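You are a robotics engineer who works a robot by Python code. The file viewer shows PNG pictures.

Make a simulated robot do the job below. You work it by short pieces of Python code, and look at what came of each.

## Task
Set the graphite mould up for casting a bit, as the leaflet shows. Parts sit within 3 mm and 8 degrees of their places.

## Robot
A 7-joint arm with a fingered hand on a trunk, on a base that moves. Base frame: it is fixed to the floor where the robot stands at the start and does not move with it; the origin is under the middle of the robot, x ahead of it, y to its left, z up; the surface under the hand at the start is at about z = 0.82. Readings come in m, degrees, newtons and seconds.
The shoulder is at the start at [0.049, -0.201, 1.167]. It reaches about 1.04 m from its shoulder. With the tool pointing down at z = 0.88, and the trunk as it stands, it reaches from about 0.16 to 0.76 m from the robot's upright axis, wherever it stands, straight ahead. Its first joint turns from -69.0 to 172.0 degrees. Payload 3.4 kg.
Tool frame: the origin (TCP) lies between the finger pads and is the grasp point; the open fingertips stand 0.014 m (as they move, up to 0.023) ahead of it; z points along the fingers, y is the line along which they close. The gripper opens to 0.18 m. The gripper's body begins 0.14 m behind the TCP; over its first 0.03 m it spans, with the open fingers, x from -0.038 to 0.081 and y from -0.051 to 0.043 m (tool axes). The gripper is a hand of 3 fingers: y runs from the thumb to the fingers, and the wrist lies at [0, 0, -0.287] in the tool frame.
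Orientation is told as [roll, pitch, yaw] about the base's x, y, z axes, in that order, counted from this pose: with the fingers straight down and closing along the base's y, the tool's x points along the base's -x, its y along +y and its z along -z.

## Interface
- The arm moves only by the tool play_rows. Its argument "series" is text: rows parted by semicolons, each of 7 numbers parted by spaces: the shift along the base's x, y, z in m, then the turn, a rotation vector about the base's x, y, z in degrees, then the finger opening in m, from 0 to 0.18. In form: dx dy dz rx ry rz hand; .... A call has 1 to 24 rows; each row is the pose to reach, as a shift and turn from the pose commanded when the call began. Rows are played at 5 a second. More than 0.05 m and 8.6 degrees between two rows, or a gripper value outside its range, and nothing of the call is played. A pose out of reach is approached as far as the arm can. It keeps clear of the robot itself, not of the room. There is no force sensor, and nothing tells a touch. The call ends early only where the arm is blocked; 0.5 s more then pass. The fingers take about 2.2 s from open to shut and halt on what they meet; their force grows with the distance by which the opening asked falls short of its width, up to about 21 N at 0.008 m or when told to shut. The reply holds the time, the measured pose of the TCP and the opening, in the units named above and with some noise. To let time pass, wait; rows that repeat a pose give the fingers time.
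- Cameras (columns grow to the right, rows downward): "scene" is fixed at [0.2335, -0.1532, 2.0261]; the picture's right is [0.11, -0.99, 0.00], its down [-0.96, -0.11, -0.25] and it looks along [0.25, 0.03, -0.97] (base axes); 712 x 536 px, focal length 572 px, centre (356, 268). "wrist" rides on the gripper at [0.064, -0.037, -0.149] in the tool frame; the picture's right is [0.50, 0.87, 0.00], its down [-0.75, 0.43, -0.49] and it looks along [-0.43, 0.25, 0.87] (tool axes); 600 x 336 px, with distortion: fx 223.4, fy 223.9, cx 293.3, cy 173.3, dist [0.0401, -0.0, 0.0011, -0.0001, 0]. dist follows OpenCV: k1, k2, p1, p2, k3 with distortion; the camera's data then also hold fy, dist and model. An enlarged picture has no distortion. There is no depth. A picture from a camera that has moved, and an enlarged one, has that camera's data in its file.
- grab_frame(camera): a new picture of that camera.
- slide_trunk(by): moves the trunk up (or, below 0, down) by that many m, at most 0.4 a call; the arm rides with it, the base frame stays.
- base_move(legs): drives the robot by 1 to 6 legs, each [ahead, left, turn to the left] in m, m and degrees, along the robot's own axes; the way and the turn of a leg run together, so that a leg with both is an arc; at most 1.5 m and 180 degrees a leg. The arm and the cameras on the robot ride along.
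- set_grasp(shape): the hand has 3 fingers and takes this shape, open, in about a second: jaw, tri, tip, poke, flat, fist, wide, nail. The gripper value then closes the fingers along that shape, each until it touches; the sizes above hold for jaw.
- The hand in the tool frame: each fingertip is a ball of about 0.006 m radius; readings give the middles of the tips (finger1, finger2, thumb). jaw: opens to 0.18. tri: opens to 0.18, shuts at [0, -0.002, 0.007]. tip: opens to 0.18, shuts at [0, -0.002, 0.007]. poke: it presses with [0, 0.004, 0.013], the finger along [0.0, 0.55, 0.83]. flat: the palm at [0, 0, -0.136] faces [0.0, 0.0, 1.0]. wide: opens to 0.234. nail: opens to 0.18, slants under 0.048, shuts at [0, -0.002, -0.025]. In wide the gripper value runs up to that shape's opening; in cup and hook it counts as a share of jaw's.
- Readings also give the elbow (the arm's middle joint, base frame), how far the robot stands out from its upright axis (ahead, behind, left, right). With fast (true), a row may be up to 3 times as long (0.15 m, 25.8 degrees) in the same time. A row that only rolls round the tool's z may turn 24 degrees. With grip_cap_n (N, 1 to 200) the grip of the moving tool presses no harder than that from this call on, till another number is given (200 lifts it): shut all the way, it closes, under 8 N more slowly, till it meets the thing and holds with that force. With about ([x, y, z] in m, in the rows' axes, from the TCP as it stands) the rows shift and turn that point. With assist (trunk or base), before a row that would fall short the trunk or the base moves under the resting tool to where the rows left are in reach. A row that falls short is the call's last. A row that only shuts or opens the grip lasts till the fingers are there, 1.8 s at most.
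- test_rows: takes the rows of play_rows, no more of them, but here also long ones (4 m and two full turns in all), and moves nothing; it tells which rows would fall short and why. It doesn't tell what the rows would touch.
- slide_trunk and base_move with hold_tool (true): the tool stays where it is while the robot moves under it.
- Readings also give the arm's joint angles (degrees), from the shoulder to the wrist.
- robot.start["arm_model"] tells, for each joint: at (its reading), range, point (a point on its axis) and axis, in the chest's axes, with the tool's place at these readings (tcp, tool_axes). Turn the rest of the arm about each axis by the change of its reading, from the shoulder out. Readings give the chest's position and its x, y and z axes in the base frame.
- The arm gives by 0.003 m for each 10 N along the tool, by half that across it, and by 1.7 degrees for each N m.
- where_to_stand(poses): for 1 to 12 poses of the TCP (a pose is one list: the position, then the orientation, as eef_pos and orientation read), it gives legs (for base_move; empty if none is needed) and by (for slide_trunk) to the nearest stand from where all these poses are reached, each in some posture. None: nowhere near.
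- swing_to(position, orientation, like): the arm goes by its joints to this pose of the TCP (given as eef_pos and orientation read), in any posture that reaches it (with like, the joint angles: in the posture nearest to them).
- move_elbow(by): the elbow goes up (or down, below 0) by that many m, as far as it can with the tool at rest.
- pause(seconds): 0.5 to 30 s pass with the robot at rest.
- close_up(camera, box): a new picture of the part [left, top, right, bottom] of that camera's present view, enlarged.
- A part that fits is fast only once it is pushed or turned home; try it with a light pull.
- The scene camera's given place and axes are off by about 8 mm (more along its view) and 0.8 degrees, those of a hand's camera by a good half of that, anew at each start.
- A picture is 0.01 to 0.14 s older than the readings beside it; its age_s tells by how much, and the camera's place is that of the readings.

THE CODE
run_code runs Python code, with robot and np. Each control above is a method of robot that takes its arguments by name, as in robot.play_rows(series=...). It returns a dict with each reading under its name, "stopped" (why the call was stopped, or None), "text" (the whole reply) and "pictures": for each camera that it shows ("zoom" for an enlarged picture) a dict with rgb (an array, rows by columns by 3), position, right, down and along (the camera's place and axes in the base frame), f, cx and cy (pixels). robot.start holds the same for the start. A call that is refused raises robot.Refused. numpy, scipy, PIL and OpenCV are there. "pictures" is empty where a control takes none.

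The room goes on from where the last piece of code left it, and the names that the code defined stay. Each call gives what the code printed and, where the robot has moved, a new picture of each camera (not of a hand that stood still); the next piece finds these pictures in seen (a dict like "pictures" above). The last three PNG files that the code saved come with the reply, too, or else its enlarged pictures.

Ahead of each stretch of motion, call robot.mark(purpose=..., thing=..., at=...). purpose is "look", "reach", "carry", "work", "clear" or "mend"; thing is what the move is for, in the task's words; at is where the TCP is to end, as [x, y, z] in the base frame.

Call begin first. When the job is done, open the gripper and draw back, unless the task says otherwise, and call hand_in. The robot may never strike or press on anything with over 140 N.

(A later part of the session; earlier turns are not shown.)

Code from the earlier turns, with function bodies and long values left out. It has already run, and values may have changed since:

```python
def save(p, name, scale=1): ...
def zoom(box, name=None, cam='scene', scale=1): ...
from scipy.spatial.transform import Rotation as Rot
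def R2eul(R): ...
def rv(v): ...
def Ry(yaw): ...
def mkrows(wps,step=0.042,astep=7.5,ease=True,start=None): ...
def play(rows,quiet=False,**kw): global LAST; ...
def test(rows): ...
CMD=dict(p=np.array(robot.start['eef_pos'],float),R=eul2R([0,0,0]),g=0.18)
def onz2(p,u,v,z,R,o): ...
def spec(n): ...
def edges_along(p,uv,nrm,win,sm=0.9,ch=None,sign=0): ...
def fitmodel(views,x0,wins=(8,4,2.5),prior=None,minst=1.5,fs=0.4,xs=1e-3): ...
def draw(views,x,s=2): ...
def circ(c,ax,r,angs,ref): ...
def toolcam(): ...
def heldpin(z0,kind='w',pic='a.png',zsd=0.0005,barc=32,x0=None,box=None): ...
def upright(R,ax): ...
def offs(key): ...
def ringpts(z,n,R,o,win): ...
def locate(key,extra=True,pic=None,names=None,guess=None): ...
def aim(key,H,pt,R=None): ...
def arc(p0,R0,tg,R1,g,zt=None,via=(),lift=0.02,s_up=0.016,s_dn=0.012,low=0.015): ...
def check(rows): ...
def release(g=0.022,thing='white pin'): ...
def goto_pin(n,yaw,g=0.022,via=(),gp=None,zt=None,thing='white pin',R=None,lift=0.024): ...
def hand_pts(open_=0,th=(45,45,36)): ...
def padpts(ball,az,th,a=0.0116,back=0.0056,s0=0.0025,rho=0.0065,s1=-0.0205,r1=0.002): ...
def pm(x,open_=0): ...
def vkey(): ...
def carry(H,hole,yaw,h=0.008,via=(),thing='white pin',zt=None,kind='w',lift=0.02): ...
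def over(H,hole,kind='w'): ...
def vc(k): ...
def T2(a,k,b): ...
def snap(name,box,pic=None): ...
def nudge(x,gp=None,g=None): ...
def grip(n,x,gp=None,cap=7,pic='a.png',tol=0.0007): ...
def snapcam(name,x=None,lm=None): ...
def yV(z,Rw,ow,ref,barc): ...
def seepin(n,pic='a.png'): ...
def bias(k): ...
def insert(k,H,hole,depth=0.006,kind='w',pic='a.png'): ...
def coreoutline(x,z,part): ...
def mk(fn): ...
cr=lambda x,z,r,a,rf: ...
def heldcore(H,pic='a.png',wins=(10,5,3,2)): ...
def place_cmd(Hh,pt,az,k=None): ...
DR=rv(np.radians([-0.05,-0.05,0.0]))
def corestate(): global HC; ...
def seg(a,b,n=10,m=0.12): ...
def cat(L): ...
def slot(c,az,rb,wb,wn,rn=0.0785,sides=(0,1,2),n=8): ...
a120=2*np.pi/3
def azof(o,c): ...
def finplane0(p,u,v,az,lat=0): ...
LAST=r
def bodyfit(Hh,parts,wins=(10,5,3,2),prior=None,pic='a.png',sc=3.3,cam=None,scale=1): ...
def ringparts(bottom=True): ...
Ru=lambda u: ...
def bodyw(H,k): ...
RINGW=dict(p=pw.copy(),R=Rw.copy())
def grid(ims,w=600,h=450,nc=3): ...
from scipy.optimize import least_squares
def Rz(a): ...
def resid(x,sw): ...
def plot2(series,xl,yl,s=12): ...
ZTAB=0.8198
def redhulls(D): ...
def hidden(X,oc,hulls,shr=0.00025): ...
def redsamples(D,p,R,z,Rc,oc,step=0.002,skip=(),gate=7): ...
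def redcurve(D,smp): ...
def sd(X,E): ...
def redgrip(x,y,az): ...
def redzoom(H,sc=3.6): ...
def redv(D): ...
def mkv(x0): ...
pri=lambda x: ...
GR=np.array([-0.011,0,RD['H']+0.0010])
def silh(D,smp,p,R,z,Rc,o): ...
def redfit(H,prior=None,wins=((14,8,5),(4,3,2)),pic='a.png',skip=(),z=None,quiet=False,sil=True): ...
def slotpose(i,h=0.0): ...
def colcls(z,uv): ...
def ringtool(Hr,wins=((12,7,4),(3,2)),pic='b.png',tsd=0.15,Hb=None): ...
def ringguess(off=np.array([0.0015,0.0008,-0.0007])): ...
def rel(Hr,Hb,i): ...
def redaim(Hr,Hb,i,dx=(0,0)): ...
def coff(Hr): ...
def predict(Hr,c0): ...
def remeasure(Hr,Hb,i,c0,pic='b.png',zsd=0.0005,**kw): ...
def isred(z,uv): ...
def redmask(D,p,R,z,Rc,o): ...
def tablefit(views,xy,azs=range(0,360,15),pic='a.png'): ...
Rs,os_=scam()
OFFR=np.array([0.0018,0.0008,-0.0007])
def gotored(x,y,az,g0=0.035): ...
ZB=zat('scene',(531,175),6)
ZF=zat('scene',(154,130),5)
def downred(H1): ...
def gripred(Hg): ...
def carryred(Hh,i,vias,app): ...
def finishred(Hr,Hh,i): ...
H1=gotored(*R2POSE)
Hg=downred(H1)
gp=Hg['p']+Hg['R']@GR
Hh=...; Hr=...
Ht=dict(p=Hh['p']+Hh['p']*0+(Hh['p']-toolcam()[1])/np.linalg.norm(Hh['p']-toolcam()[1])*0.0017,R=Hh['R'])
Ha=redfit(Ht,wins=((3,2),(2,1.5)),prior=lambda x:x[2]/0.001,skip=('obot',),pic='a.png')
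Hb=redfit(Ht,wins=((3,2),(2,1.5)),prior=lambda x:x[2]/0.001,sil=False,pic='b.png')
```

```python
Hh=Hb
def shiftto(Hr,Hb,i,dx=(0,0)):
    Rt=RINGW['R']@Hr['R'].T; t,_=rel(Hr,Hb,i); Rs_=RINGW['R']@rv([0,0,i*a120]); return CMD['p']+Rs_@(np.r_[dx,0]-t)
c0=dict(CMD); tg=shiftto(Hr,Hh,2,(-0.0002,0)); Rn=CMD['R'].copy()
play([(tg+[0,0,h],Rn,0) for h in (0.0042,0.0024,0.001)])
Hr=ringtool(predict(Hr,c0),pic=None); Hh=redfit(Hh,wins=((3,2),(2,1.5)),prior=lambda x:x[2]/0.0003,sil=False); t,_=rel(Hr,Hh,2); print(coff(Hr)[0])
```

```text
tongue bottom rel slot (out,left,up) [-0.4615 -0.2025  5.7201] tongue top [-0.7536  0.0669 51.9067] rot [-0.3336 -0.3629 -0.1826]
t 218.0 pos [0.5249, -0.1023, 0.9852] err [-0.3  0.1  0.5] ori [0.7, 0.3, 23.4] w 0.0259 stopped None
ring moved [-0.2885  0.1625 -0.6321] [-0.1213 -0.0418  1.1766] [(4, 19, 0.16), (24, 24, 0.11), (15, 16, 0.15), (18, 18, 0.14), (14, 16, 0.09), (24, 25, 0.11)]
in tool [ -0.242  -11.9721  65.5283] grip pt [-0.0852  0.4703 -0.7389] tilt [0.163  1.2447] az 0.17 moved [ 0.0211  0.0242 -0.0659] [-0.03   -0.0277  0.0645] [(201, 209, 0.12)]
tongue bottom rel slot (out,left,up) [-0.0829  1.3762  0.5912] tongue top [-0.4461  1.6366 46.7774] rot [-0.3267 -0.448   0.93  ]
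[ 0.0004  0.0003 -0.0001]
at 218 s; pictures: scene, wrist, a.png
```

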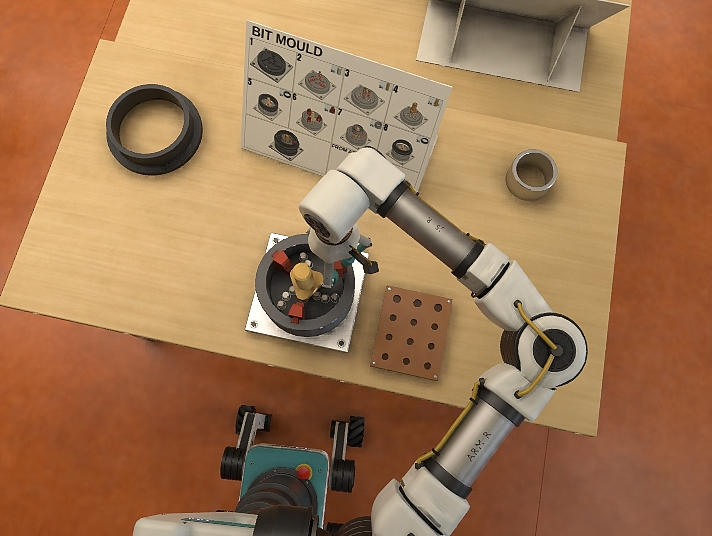

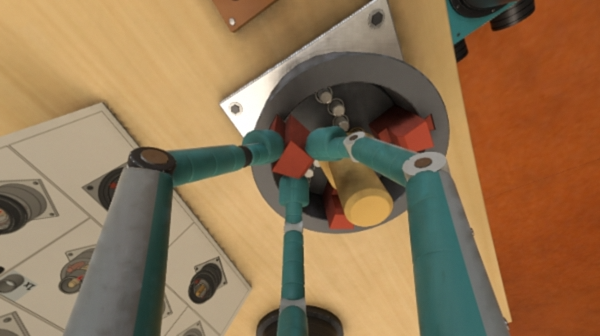

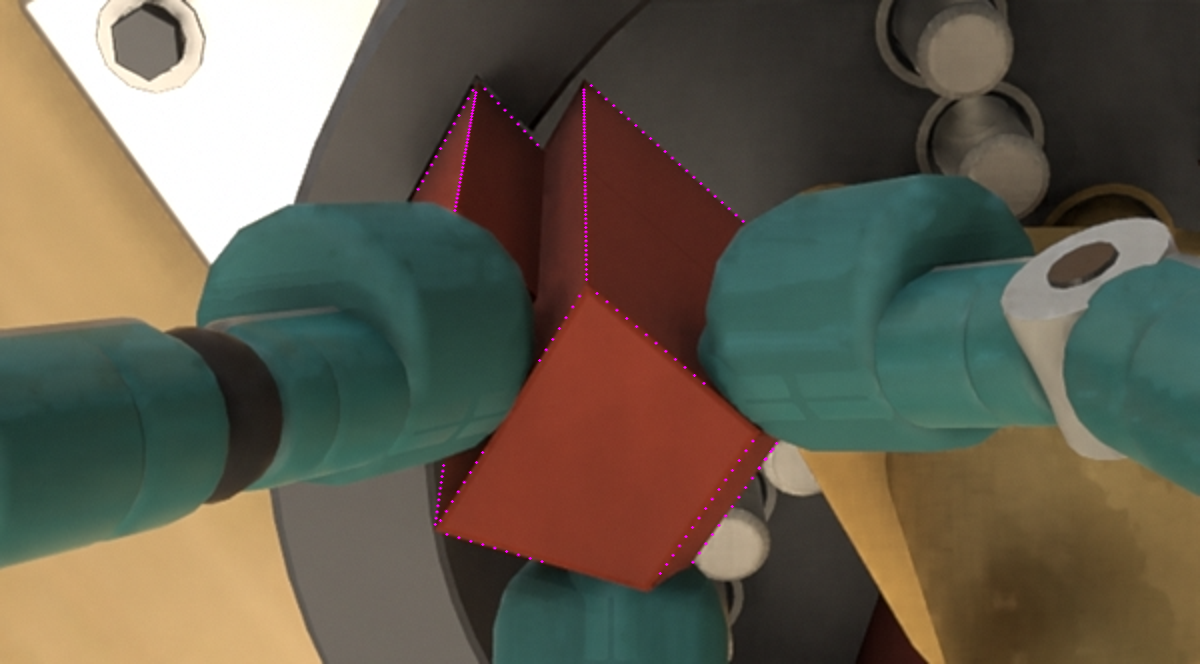

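```python
Hr=dict(p=Hr['p'],R=Hr['R']@rv([0,0,np.radians(1.15)])); t,_=rel(Hr,Hh,2)
c0=dict(CMD); tg=shiftto(Hr,Hh,2,(-0.0001,-0.0001)); Rn=CMD['R'].copy()
play([(tg+[0,0,h],Rn,0) for h in (-0.0005,-0.0025,-0.005,-0.0075)])
Hp=predict(Hr,c0); Hr=ringtool(Hp,pic=None)
Hh=redfit(Hh,wins=((6,4),(3,2)),prior=lambda x:x[2]/0.001,sil=False,skip=('tbtb','tbrb')); t,_=rel(Hr,Hh,2); print(coff(Hr)[0])
```

```text
tongue bottom rel slot (out,left,up) [-0.0719 -0.2833  0.5912] tongue top [-0.4298 -0.0156 46.7774] rot [-0.3312 -0.4447 -0.22  ]
tongue bottom rel slot (out,left,up) [-0.0719 -0.2833  0.5912] tongue top [-0.4298 -0.0156 46.7774] rot [-0.3312 -0.4447 -0.22  ]
t 219.3 pos [0.5256, -0.1011, 0.9774] err [0.3 1.2 0.8] ori [0.7, 0.3, 23.4] w 0.0254 stopped None
ring moved [ 0.6683 -0.413   0.3391] [-0.0498  0.0309 -1.7185] [(17, 17, 0.1), (14, 15, 0.14), (21, 21, 0.1), (14, 14, 0.11), (23, 24, 0.09)]
in tool [  0.0794 -12.4374  65.3685] grip pt [-0.0204  0.6525 -0.7739] tilt [-0.1419  1.8049] az -0.34 moved [ 0.3214 -0.4653 -0.1598] [ 0.5605  0.3184 -0.4995] [(156, 179, 0.19)]
tongue bottom rel slot (out,left,up) [-0.0775 -2.1483 -6.8389] tongue top [-0.9233 -1.6152 39.3385] rot [-0.6483 -1.0575 -1.4302]
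[ 0.0029  0.0009 -0.0006]
at 219 s; pictures: scene, wrist, a.png
```

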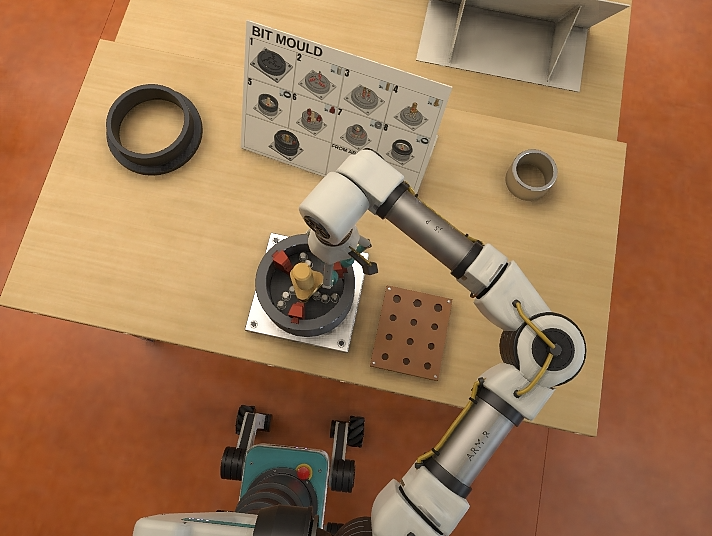

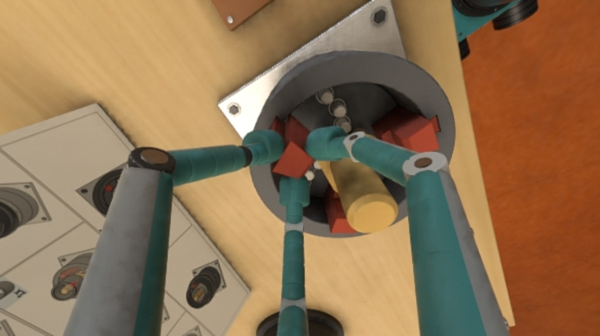

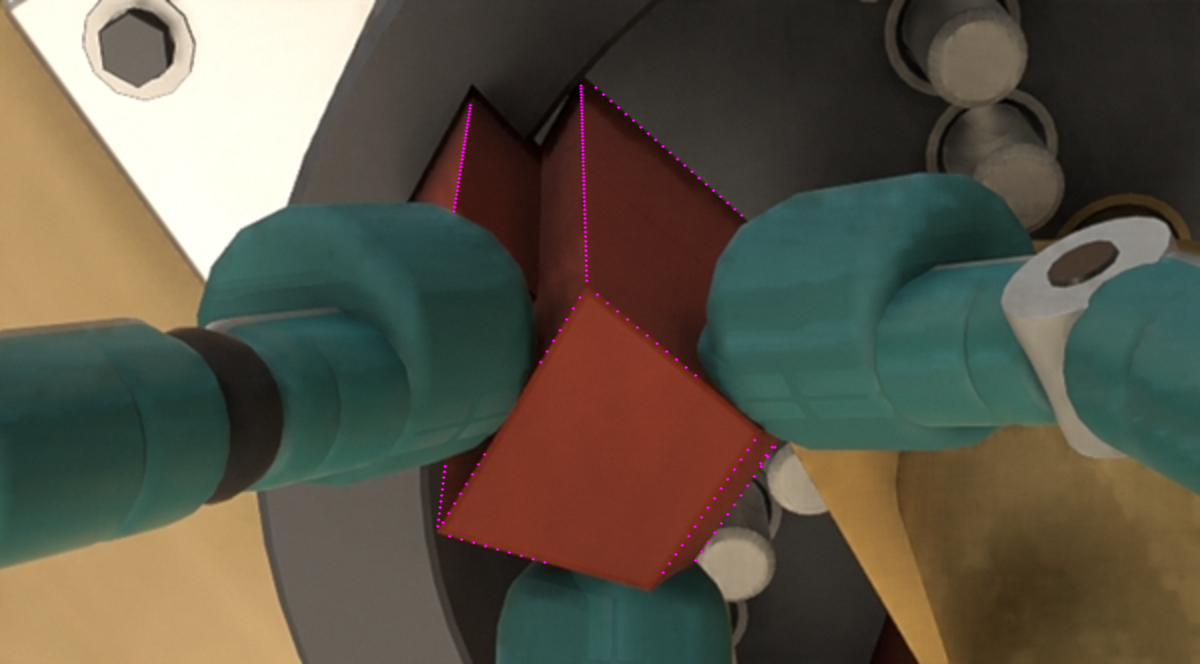

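```python
c0=dict(CMD); Hr=dict(p=Hr['p'],R=Hr['R']@rv([0,0,np.radians(-1.6)])); rel(Hr,Hh,2)
tg=CMD['p']+[0.0001,-0.0002,0.007]; Rn=CMD['R'].copy()
play([(tg+[0,0,h],Rn,0) for h in (-0.012,-0.019,-0.027,-0.035,-0.041,-0.0448,-0.0463)])
Hr=ringtool(predict(Hr,c0),pic=None); Hb=redfit(Hh,wins=((6,4),(3,2)),prior=lambda x:np.r_[x[2]/0.001,x[3:5]*10/np.radians(0.3)],skip=('tbtb','tbrb','tbtt'),sil=False,pic=None); t,_=rel(Hr,Hb,2)
if t[2]<-0.045: release(0.035,'red block')
z=zoom([243,112,343,182],'b.png',cam='wrist',scale=2)
```

```text
tongue bottom rel slot (out,left,up) [-0.0498  0.161  -6.8389] tongue top [-0.9101  0.6703 39.3385] rot [-0.6334 -1.0664  0.1697]
t 221.1 pos [0.5253, -0.102, 0.9391] err [-0.1  0.5  1.8] ori [0.7, 0.3, 23.4] w 0.025 stopped None
ring moved [-0.4298  0.4465  0.7493] [-0.0053 -0.1057  1.1022] [(16, 19, 0.28), (3, 3, 0.31), (22, 24, 0.1), (22, 22, 0.08), (19, 21, 0.07), (20, 23, 0.09)]
in tool [  0.1893 -11.4575  65.2761] grip pt [ 0.2182  0.1684 -1.1393] tilt [-0.0981  0.5404] az -0.74 moved [ 0.1099  0.9799 -0.0923] [-1.2657 -0.0355 -0.4063] [(91, 92, 0.22)]
tongue bottom rel slot (out,left,up) [ -0.255    1.1975 -45.4594] tongue top [-0.1023  1.7453  0.7254] rot [-0.6767  0.1994  1.6747]
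at 223 s; pictures: scene, wrist, b.png
```

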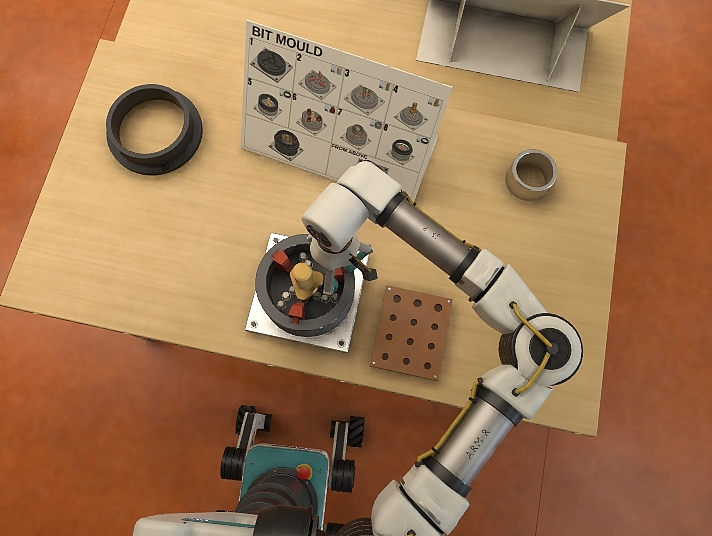

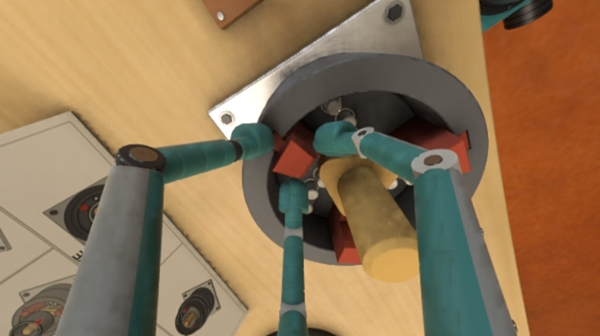

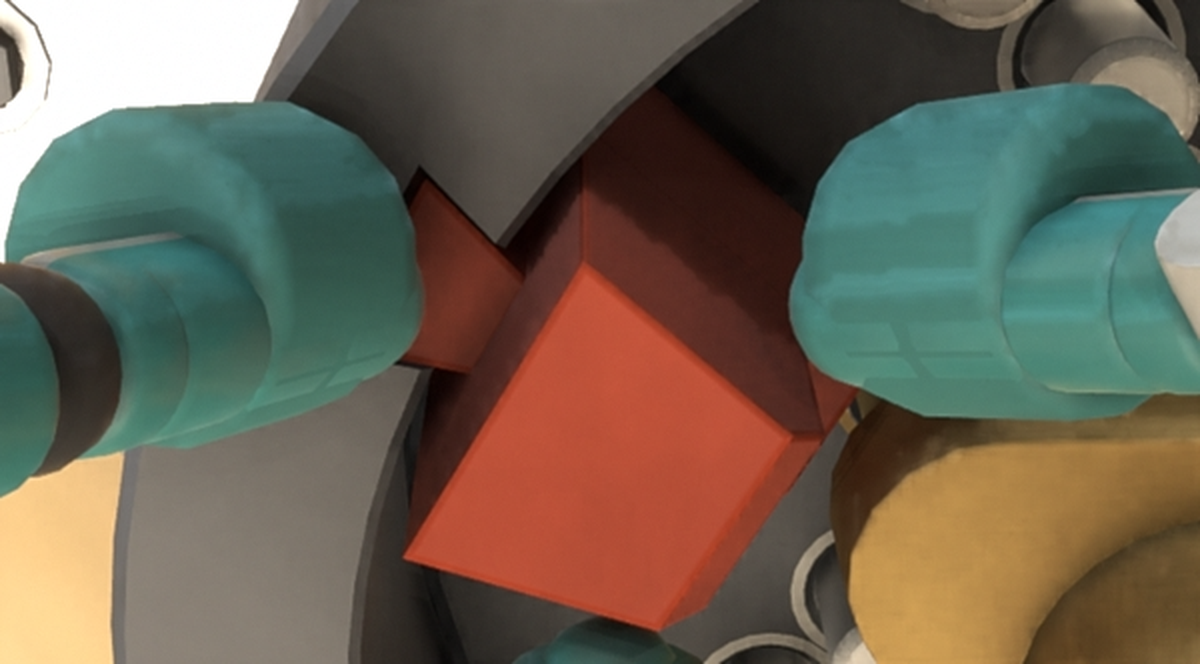

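```python
Hr=ringtool(Hr,pic=None); Hb=redfit(dict(p=Hb['p']+[0,0,0.001],R=Hb['R']),wins=((8,5),(3,2)),prior=lambda x:np.r_[x[3:5]*10/np.radians(0.5)],skip=('tbtb','tbrb','tbtt'),sil=False,pic=None); rel(Hr,Hb,2)
save(ZB,'a.png',2); save(ZF,'b.png',2)
print(ZB['rgb'].shape,ZF['rgb'].shape)
```

```text
ring moved [-0.126   0.0226  0.198 ] [-0.0597  0.0463  0.5162] [(5, 6, 0.34), (17, 19, 0.1), (23, 23, 0.17), (21, 22, 0.05), (22, 23, 0.16)]
in tool [ -0.2118 -11.2665  65.6853] grip pt [ 0.388   0.6796 -0.6706] tilt [0.4968 0.8159] az -0.12 moved [-0.4011  0.191  -0.5908] [ 0.2734 -0.6022  0.6167] [(184, 187, 0.15)]
tongue bottom rel slot (out,left,up) [ -0.4139   2.1426 -45.5547] tongue top [-0.5191  2.1631  0.6334] rot [-0.0272 -0.1301  1.5685]
(536, 712, 3) (536, 712, 3)
at 223 s; pictures: a.png, b.png
```

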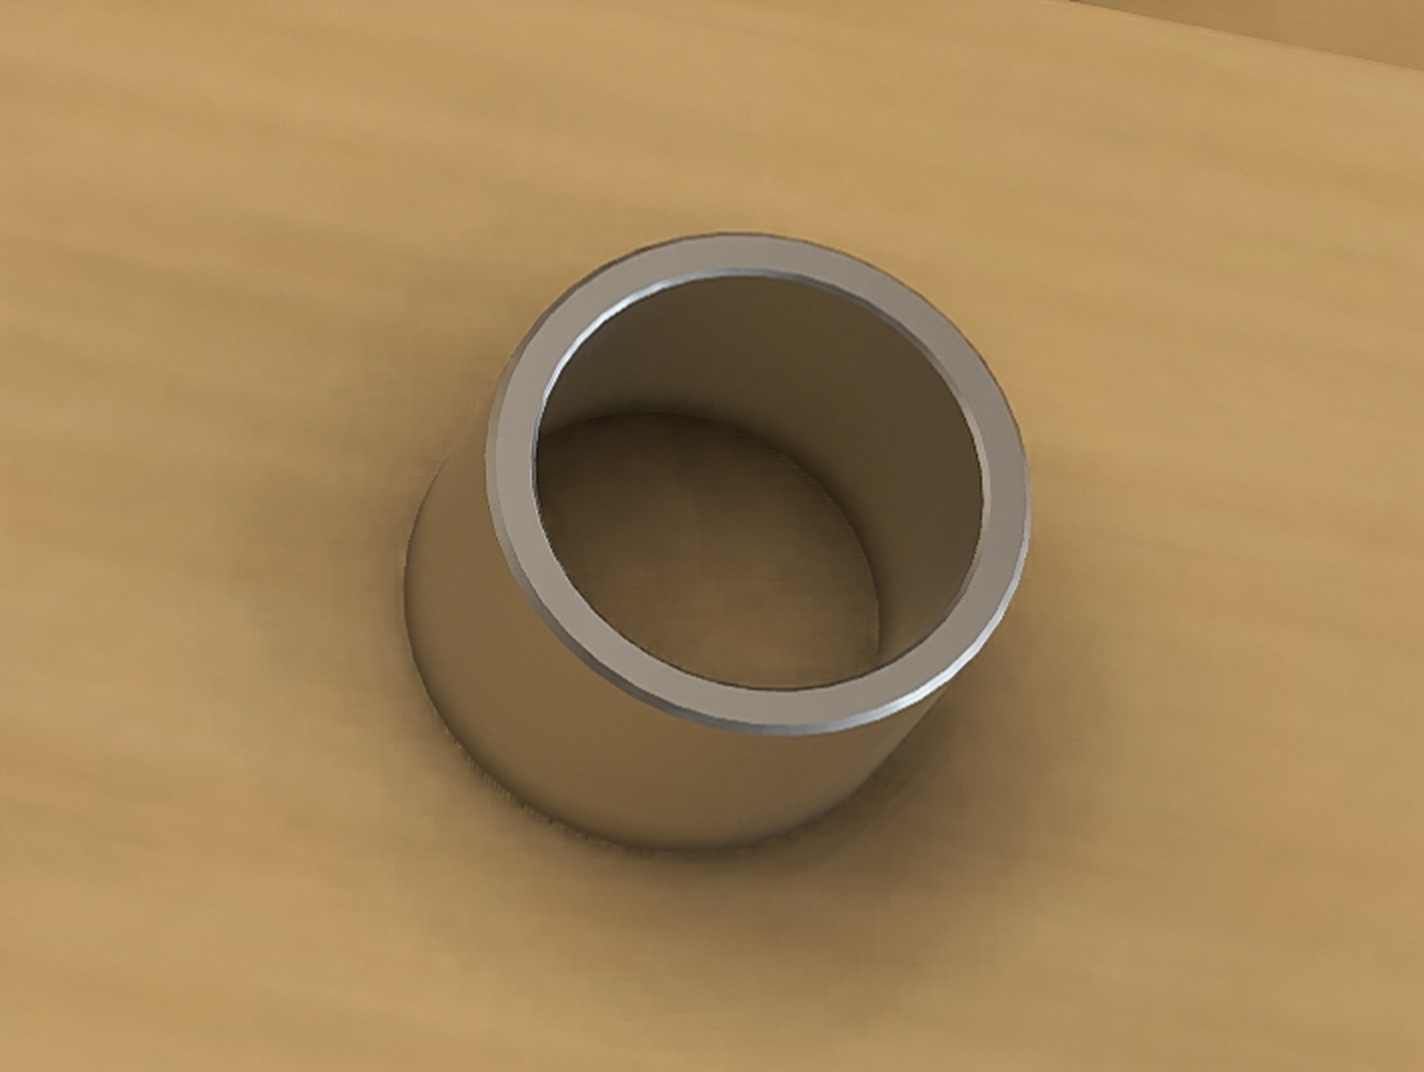

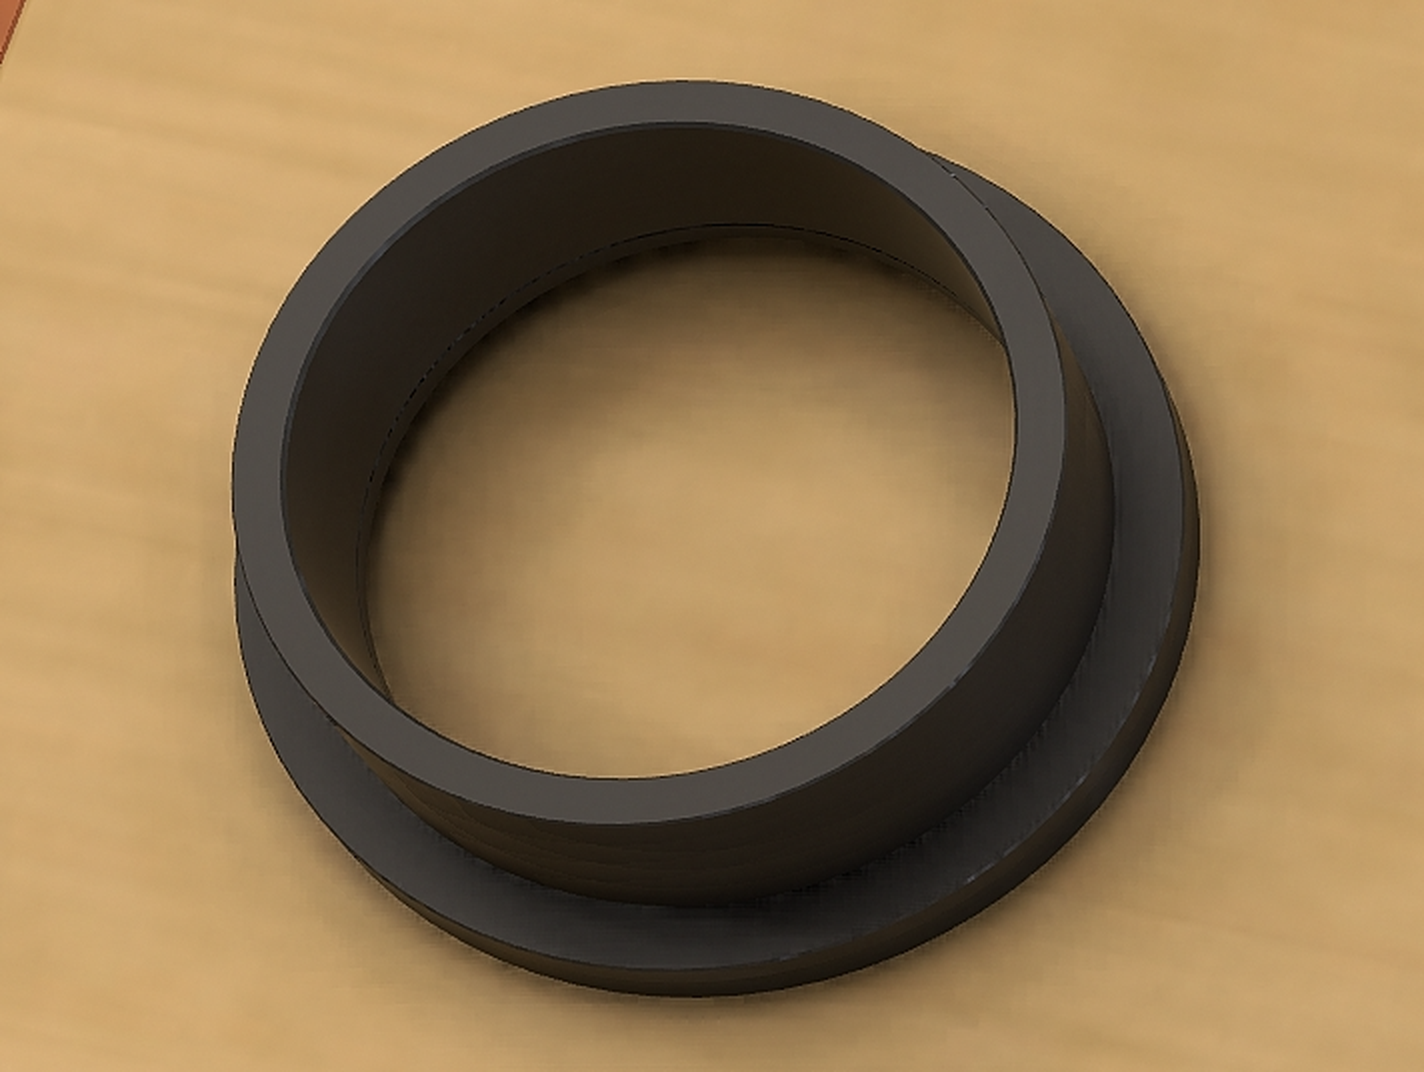

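```python
def ptsfit(zp,groups,x0,names):
    def f(x):
        P=dict(zip(names,x)); out=[]
        for uvs,rn,zn in groups:
            for u_,v_ in uvs:
                X=onz2(zp,u_/2,v_/2,ZTAB+zn(P),Rs,os_); out.append((np.hypot(X[0]-P['x'],X[1]-P['y'])-rn(P))*1e3)
        return np.array(out)
    s=least_squares(f,x0,x_scale=1e-3); print(dict(zip(names,np.round(s.x,4).tolist())),np.round(s.fun,2)); return dict(zip(names,s.x))
BL=ptsfit(ZB,[([(730,233),(900,282),(1030,490),(787,735),(600,672),(486,450),(560,303),(990,635)],lambda P:P['ro'],lambda P:P['h']-0.0015),
 ([(740,275),(900,330),(983,490),(620,305),(537,470)],lambda P:P['ri'],lambda P:P['h']-0.001),([(785,689),(620,630),(930,635)],lambda P:P['ri'],lambda P:P['h']-0.001),
 ([(405,590),(440,722),(540,820),(690,853),(800,825)],lambda P:P['ro'],lambda P:0.0015),([(640,410),(780,450),(880,620)],lambda P:P['ri'],lambda P:0.001)],[0.81,-0.51,0.049,0.04,0.065],['x','y','ro','ri','h'])
FN=ptsfit(ZF,[([(690,80),(420,173),(233,480),(310,700),(620,823),(900,727),(1065,410),(920,148)],lambda P:P['ro'],lambda P:P['h']-0.001),
 ([(690,126),(440,215),(287,480),(620,778),(880,685),(1015,420)],lambda P:P['ri'],lambda P:P['h']-0.001),
 ([(1183,500),(1080,780),(660,968),(400,895),(1050,228),(1160,372)],lambda P:P['rf'],lambda P:P['hf']),
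 ([(1199,530),(1100,815),(690,996),(480,950),(900,955)],lambda P:P['rf'],lambda P:0.001),
 ([(1114,500),(690,906),(1040,730),(480,862)],lambda P:P['ro'],lambda P:P['hf']),
 ([(740,224),(440,360),(358,570)],lambda P:P['ri'],lambda P:P['hl']),([(740,237),(450,370),(367,570)],lambda P:P['ri'],lambda P:P['hi'])],[0.82,0.34,0.088,0.078,0.07,0.107,0.015,0.015,0.008],['x','y','ro','ri','h','rf','hf','hl','hi'])
```

```text
{'x': 0.8103, 'y': -0.5097, 'ro': 0.0496, 'ri': 0.0412, 'h': 0.0607} [-0.01 -0.16 -0.14  0.09 -0.24  0.32 -0.7   0.05 -0.31 -0.01 -0.51  0.46 -0.47 -0.2  -0.51  0.37 -0.25  0.48  1.07 -0.07 -0.44  0.41  0.57  0.18]
{'x': 0.8376, 'y': 0.3555, 'ro': 0.0921, 'ri': 0.0802, 'h': 0.0577, 'rf': 0.1079, 'hf': 0.016, 'hl': 0.0169, 'hi': 0.0115} [ 0.86 -1.79  0.35  0.93 -0.75 -1.   -0.46  0.72  0.91 -1.62  0.3   0.31 -0.14  0.23 -0.17 -0.48 -0.66  1.12 -0.31  0.68 -0.15  0.9  -0.59  0.   -0.33 -0.09
  0.04  0.24  0.95  0.26 -0.2  -0.06  0.14 -0.12 -0.02]
at 223 s; pictures: none, as the robot has not moved
```

```python
print(LAST['text'])
pb=[0.8103,-0.5097,0.866,0,0,83.5]; pbh=[0.8103,-0.5097,0.96,0,0,83.5]; pm1=[0.498,-0.044,1.06,0,0,83.5]; pm0=[0.498,-0.044,0.95,0,0,83.5]
pf=[0.8376,0.3555,0.86,0,0,120]; pfh=[0.8376,0.3555,0.95,0,0,120]
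for nme,ps in (('blank',[pb,pbh]),('blank+mould',[pb,pbh,pm1,pm0]),('funnel',[pf,pfh]),('funnel+mould',[pf,pfh,pm1,pm0]),('all',[pb,pbh,pf,pfh,pm1,pm0])):
    print(nme,robot.where_to_stand(poses=ps)['text'])
print(test([(np.array(pb[:3]),Ry(83.5),0.13)]))
print(robot.start['arm_model'])
```

```text
t: 222.5
eef_pos: [0.5253, -0.102, 0.9392]
orientation: [0.7, 0.3, 23.4]
width: 0.0337
shape: jaw
fingertips: [[0.0196, 0.0112, 0.0075], [-0.0195, 0.012, 0.0074], [0.0, -0.0231, 0.0069]]
joint angles: [100.7, 39.2, -90.4, 96.7, -84.6, 92.5, 124.2]
elbow: [0.3641, -0.4174, 1.2052]
joints allow a turn about the tool's z of: [50.0, -290.0]
trunk travel left (down, up): [-0.284, 0.258]
robot x, y, heading: [-0.0027, 0.0021, -0.1]
stands out: [0.632, 0.256, 0.238, 0.495]
chest position: [0.0294, -0.0045, 1.1771]
chest axes: [[0.9959, 0.0003, -0.0902], [0.0, 1.0, 0.0038], [0.0902, -0.0038, 0.9959]]
blank legs: [[0.225, -0.075, 0.0]]
by: 0.0
blank+mould legs: [[0.225, -0.075, 0.0]]
by: 0.0
funnel legs: [[0.225, 0.225, 0.0], [0.0, 0.0, 15.0]]
by: 0.0
funnel+mould legs: [[0.225, 0.3, 0.0]]
by: -0.1
all legs: [[0.225, 0.15, 0.0]]
by: -0.2
would fall short: row 1 (row 1: joint 4 at its end (1 is at the shoulder); short by 0.098 m and 12.0 degrees; the last pose is in reach with the trunk moved by -0.25 m; with assist the robot looks for a place from which the rows are in reach)
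fingertips at the last pose, as now bent (base frame): [[0.796, -0.529, 0.859], [0.8, -0.489, 0.859], [0.833, -0.513, 0.859]]
{'at': [34.87, 109.12, 1.84, 109.48, -61.63, 113.17, 110.51], 'range': [[-66.0, 170.0], [-23.0, 147.0], [-147.0, 147.0], [2.0, 144.0], [-164.0, 164.0], [-115.0, 115.0], [-172.0, 172.0]], 'point': [[0.0181, -0.1191, 0.0012], [0.018, -0.194, 0.0016], [-0.0037, -0.3029, 0.0332], [-0.0287, -0.5565, 0.1262], [0.0673, -0.5477, 0.1946], [0.2419, -0.4066, 0.3056], [0.2472, -0.4072, 0.2509]], 'axis': [[-0.0006, -1.0, 0.0059], [-0.8196, -0.0029, -0.573], [-0.1882, -0.9431, 0.274], [-0.5672, 0.3321, 0.7536], [0.8186, 0.3273, 0.4719], [-0.3486, 0.9362, -0.0446], [0.0974, -0.0111, -0.9952]], 'slides': [False, False, False, False, False, False, False], 'tcp': [0.2699, -0.4097, 0.0198], 'tool_axes': [[-0.9952, -0.001, -0.0974], [0.0001, 0.9999, -0.0111], [0.0974, -0.0111, -0.9952]]}
at 223 s; pictures: scene, wrist
```

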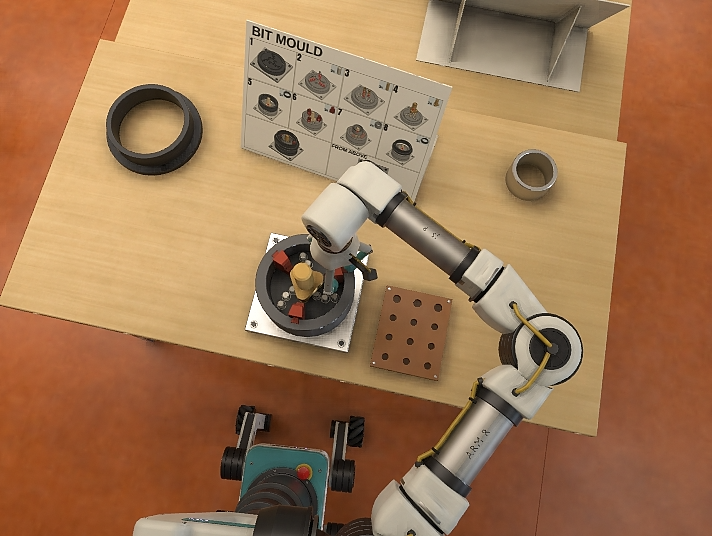

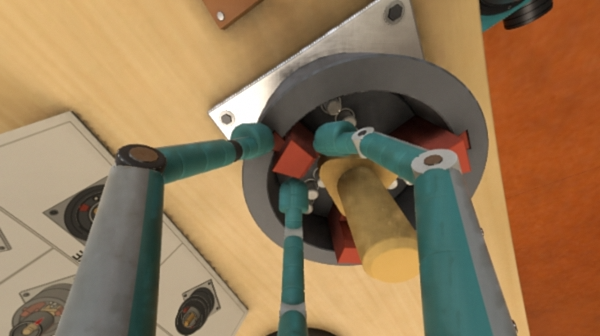

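```python
p0=CMD['p'].copy(); R0=CMD['R'].copy(); Rg=DR@Ry(83.4); dr=Rot.from_matrix(Rg@R0.T).as_rotvec()
LEG=np.array([0.14,-0.05]); tg=np.r_[np.array([BL['x'],BL['y']])-LEG,0.955]+OFFR
W=[(p0+[0,0,0.018],R0,0.035,0.014),(np.r_[p0[:2],1.0],R0,0.035,0.04),(p0*[1,1,0]+[0.008,-0.02,1.022],R0,0.037)]
W+=[(np.r_[(p0+(tg-p0)*f_)[:2],z_],rv(dr*f_)@R0,g_) for f_,z_,g_ in ((0.3,1.022,0.06),(0.7,0.99,0.105),(1,tg[2],0.13))]
rows=mkrows(W); check(rows)
robot.mark(purpose='reach',thing='steel blank ring',at=[BL['x'],BL['y'],0.863])
r=play(rows); print(len(rows),r['joint angles'])
b0=np.array(r['robot x, y, heading']); e0=np.array(r['eef_pos'])
r=robot.base_move(legs=[[LEG[0],LEG[1],0]]); print(r['text'])
```

```text
t 226.0 pos [0.6734, -0.4611, 0.9539] err [ 1.3 -2.2 -0.4] ori [0.1, 0.0, 83.1] w 0.1315 stopped None
14 [101.8, 50.3, -90.0, 48.5, -90.5, 96.6, 5.0]
t: 227.9
eef_pos: [0.8121, -0.509, 0.9539]
orientation: [0.1, 0.0, 83.7]
width: 0.1316
shape: jaw
fingertips: [[0.0616, 0.036, 0.0074], [-0.0609, 0.0352, 0.0069], [-0.0003, -0.0715, 0.0082]]
joint angles: [101.8, 50.3, -90.0, 48.5, -90.5, 96.5, 4.6]
elbow: [0.4537, -0.5257, 1.2078]
trunk travel left (down, up): [-0.282, 0.26]
robot x, y, heading: [0.1353, -0.052, 0.1]
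stands out: [0.764, 0.28, 0.261, 0.573]
chest position: [0.1689, -0.0563, 1.1758]
chest axes: [[0.9957, 0.0003, -0.0923], [0.0002, 1.0, 0.0055], [0.0923, -0.0055, 0.9957]]
at 228 s; pictures: scene, wrist
```

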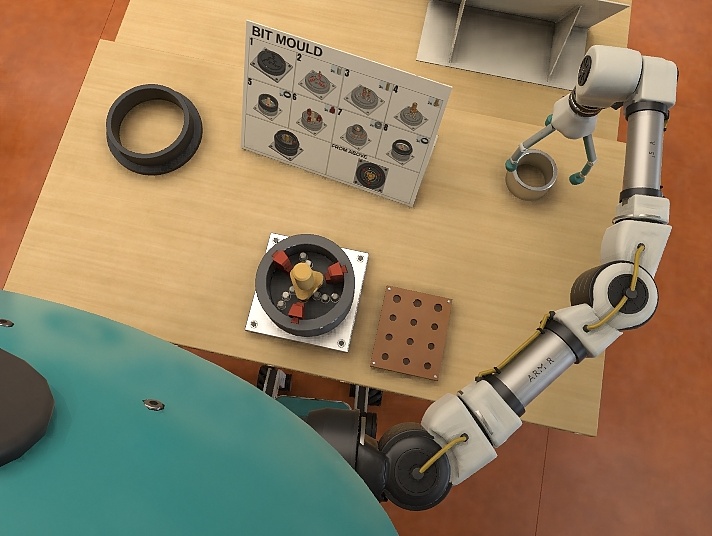

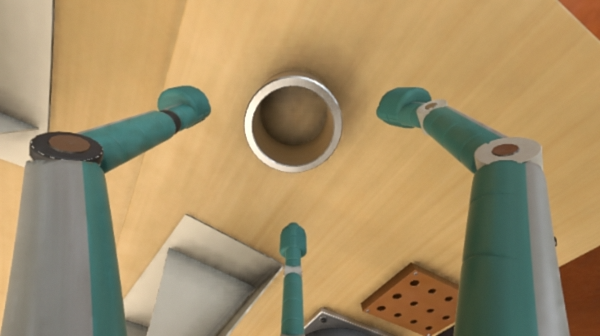

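```python
def rebase(b0,r):
    global LAST
    b1=np.array(r['robot x, y, heading']); Rr=Rz(b1[2]-b0[2]); CMD['p']=np.r_[b1[:2],0]+Rr@(CMD['p']-np.r_[b0[:2],0]); CMD['R']=Rr@CMD['R']; LAST=r
    print(CMD['p'],R2eul(CMD['R']))
print(b0); rebase(b0,r)
z=zoom([228,62,358,182],'a.png',cam='wrist',scale=3)
```

```text
[-0.0027  0.0021 -0.1   ]
[ 0.8117 -0.5107  0.9543] [-0.0554  0.0439 83.6   ]
at 228 s; pictures: a.png
```

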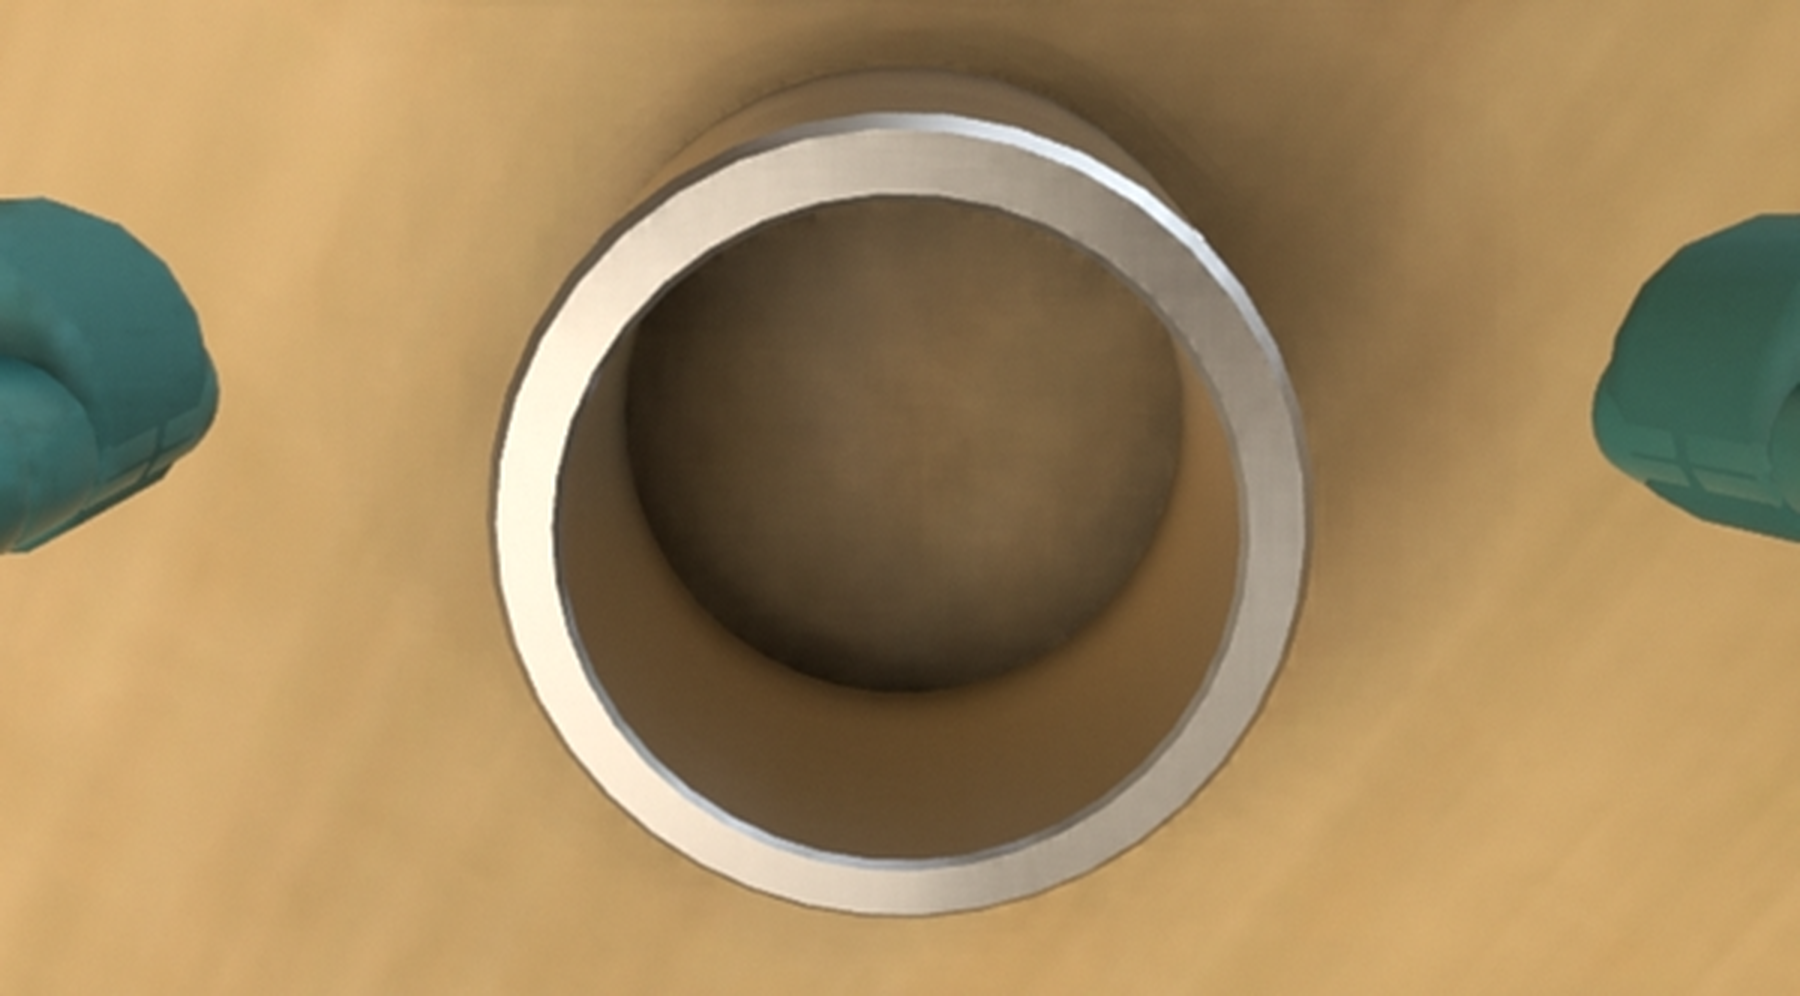

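```python
Rc,oc_=toolcam(); Rt=DR.T@CMD['R']; pt=np.array([CMD['p'][0]-0.0015,CMD['p'][1]-0.0008,0.9543]); Rcw=Rt@Rc; ocw=pt+Rt@oc_
def ptsfit2(zp,groups,x0,names,Rcw,ocw,sc=3):
    def f(x):
        P=dict(zip(names,x)); out=[]
        for uvs,rn,zn in groups:
            for u_,v_ in uvs:
                X=onz2(zp,u_/sc,v_/sc,ZTAB+zn(P),Rcw,ocw); out.append((np.hypot(X[0]-P['x'],X[1]-P['y'])-rn(P))*1e3)
        return np.array(out)
    s=least_squares(f,x0,x_scale=1e-3); print(dict(zip(names,np.round(s.x,4).tolist())),np.round(s.fun,2)); return dict(zip(names,s.x))
B2=ptsfit2(z,[([(900,113),(1200,236),(1312,520),(488,520),(625,212)],lambda P:P['ro'],lambda P:P['h']-0.0015),
 ([(900,129),(496,520),(1303,520),(900,913),(1190,250)],lambda P:P['ro']-0.0015,lambda P:P['h']),
 ([(900,193),(554,520),(1250,530),(900,868)],lambda P:P['ri']+0.001,lambda P:P['h']),
 ([(900,858),(1240,530),(561,520)],lambda P:P['ri'],lambda P:P['h']-0.001),
 ([(900,693),(626,410),(1184,410),(720,628),(1090,630)],lambda P:P['ri'],lambda P:0.001),([(900,68),(740,112),(1070,112)],lambda P:P['ro'],lambda P:0.0015)],[0.81,-0.51,0.049,0.04,0.065],['x','y','ro','ri','h'],Rcw,ocw)
print(pt)
```

```text
{'x': 0.8107, 'y': -0.51, 'ro': 0.05, 'ri': 0.0411, 'h': 0.0579} [-0.01  0.13 -0.25  0.09  0.29  0.04  0.33 -0.1   0.18 -0.11 -0.02 -0.12  0.06 -0.14 -0.11  0.01  0.2  -0.64 -0.17  0.29  0.05  0.59 -0.11 -0.35 -0.13]
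[ 0.8102 -0.5115  0.9543]
at 228 s; pictures: none, as the robot has not moved
```

```python
tg=np.r_[CMD['p'][:2]+np.array([B2['x'],B2['y']])-pt[:2],0.8615]; R0=CMD['R'].copy()
rows=[(tg+[0,0,h],R0,g_) for h,g_ in ((0.075,0.128),(0.048,0.124),(0.025,0.120),(0.009,0.116),(0.001,0.112),(0,0.108))]
play(rows)
BLM=dict(ro=0.050,ri=0.0411,h=0.0585)
z=zoom([200,55,390,250],'b.png',cam='wrist',scale=3)
```

```text
t 229.6 pos [0.8122, -0.5087, 0.8614] err [-0.   0.5 -0.1] ori [0.1, 0.0, 83.7] w 0.1083 stopped None
at 230 s; pictures: scene, wrist, b.png
```

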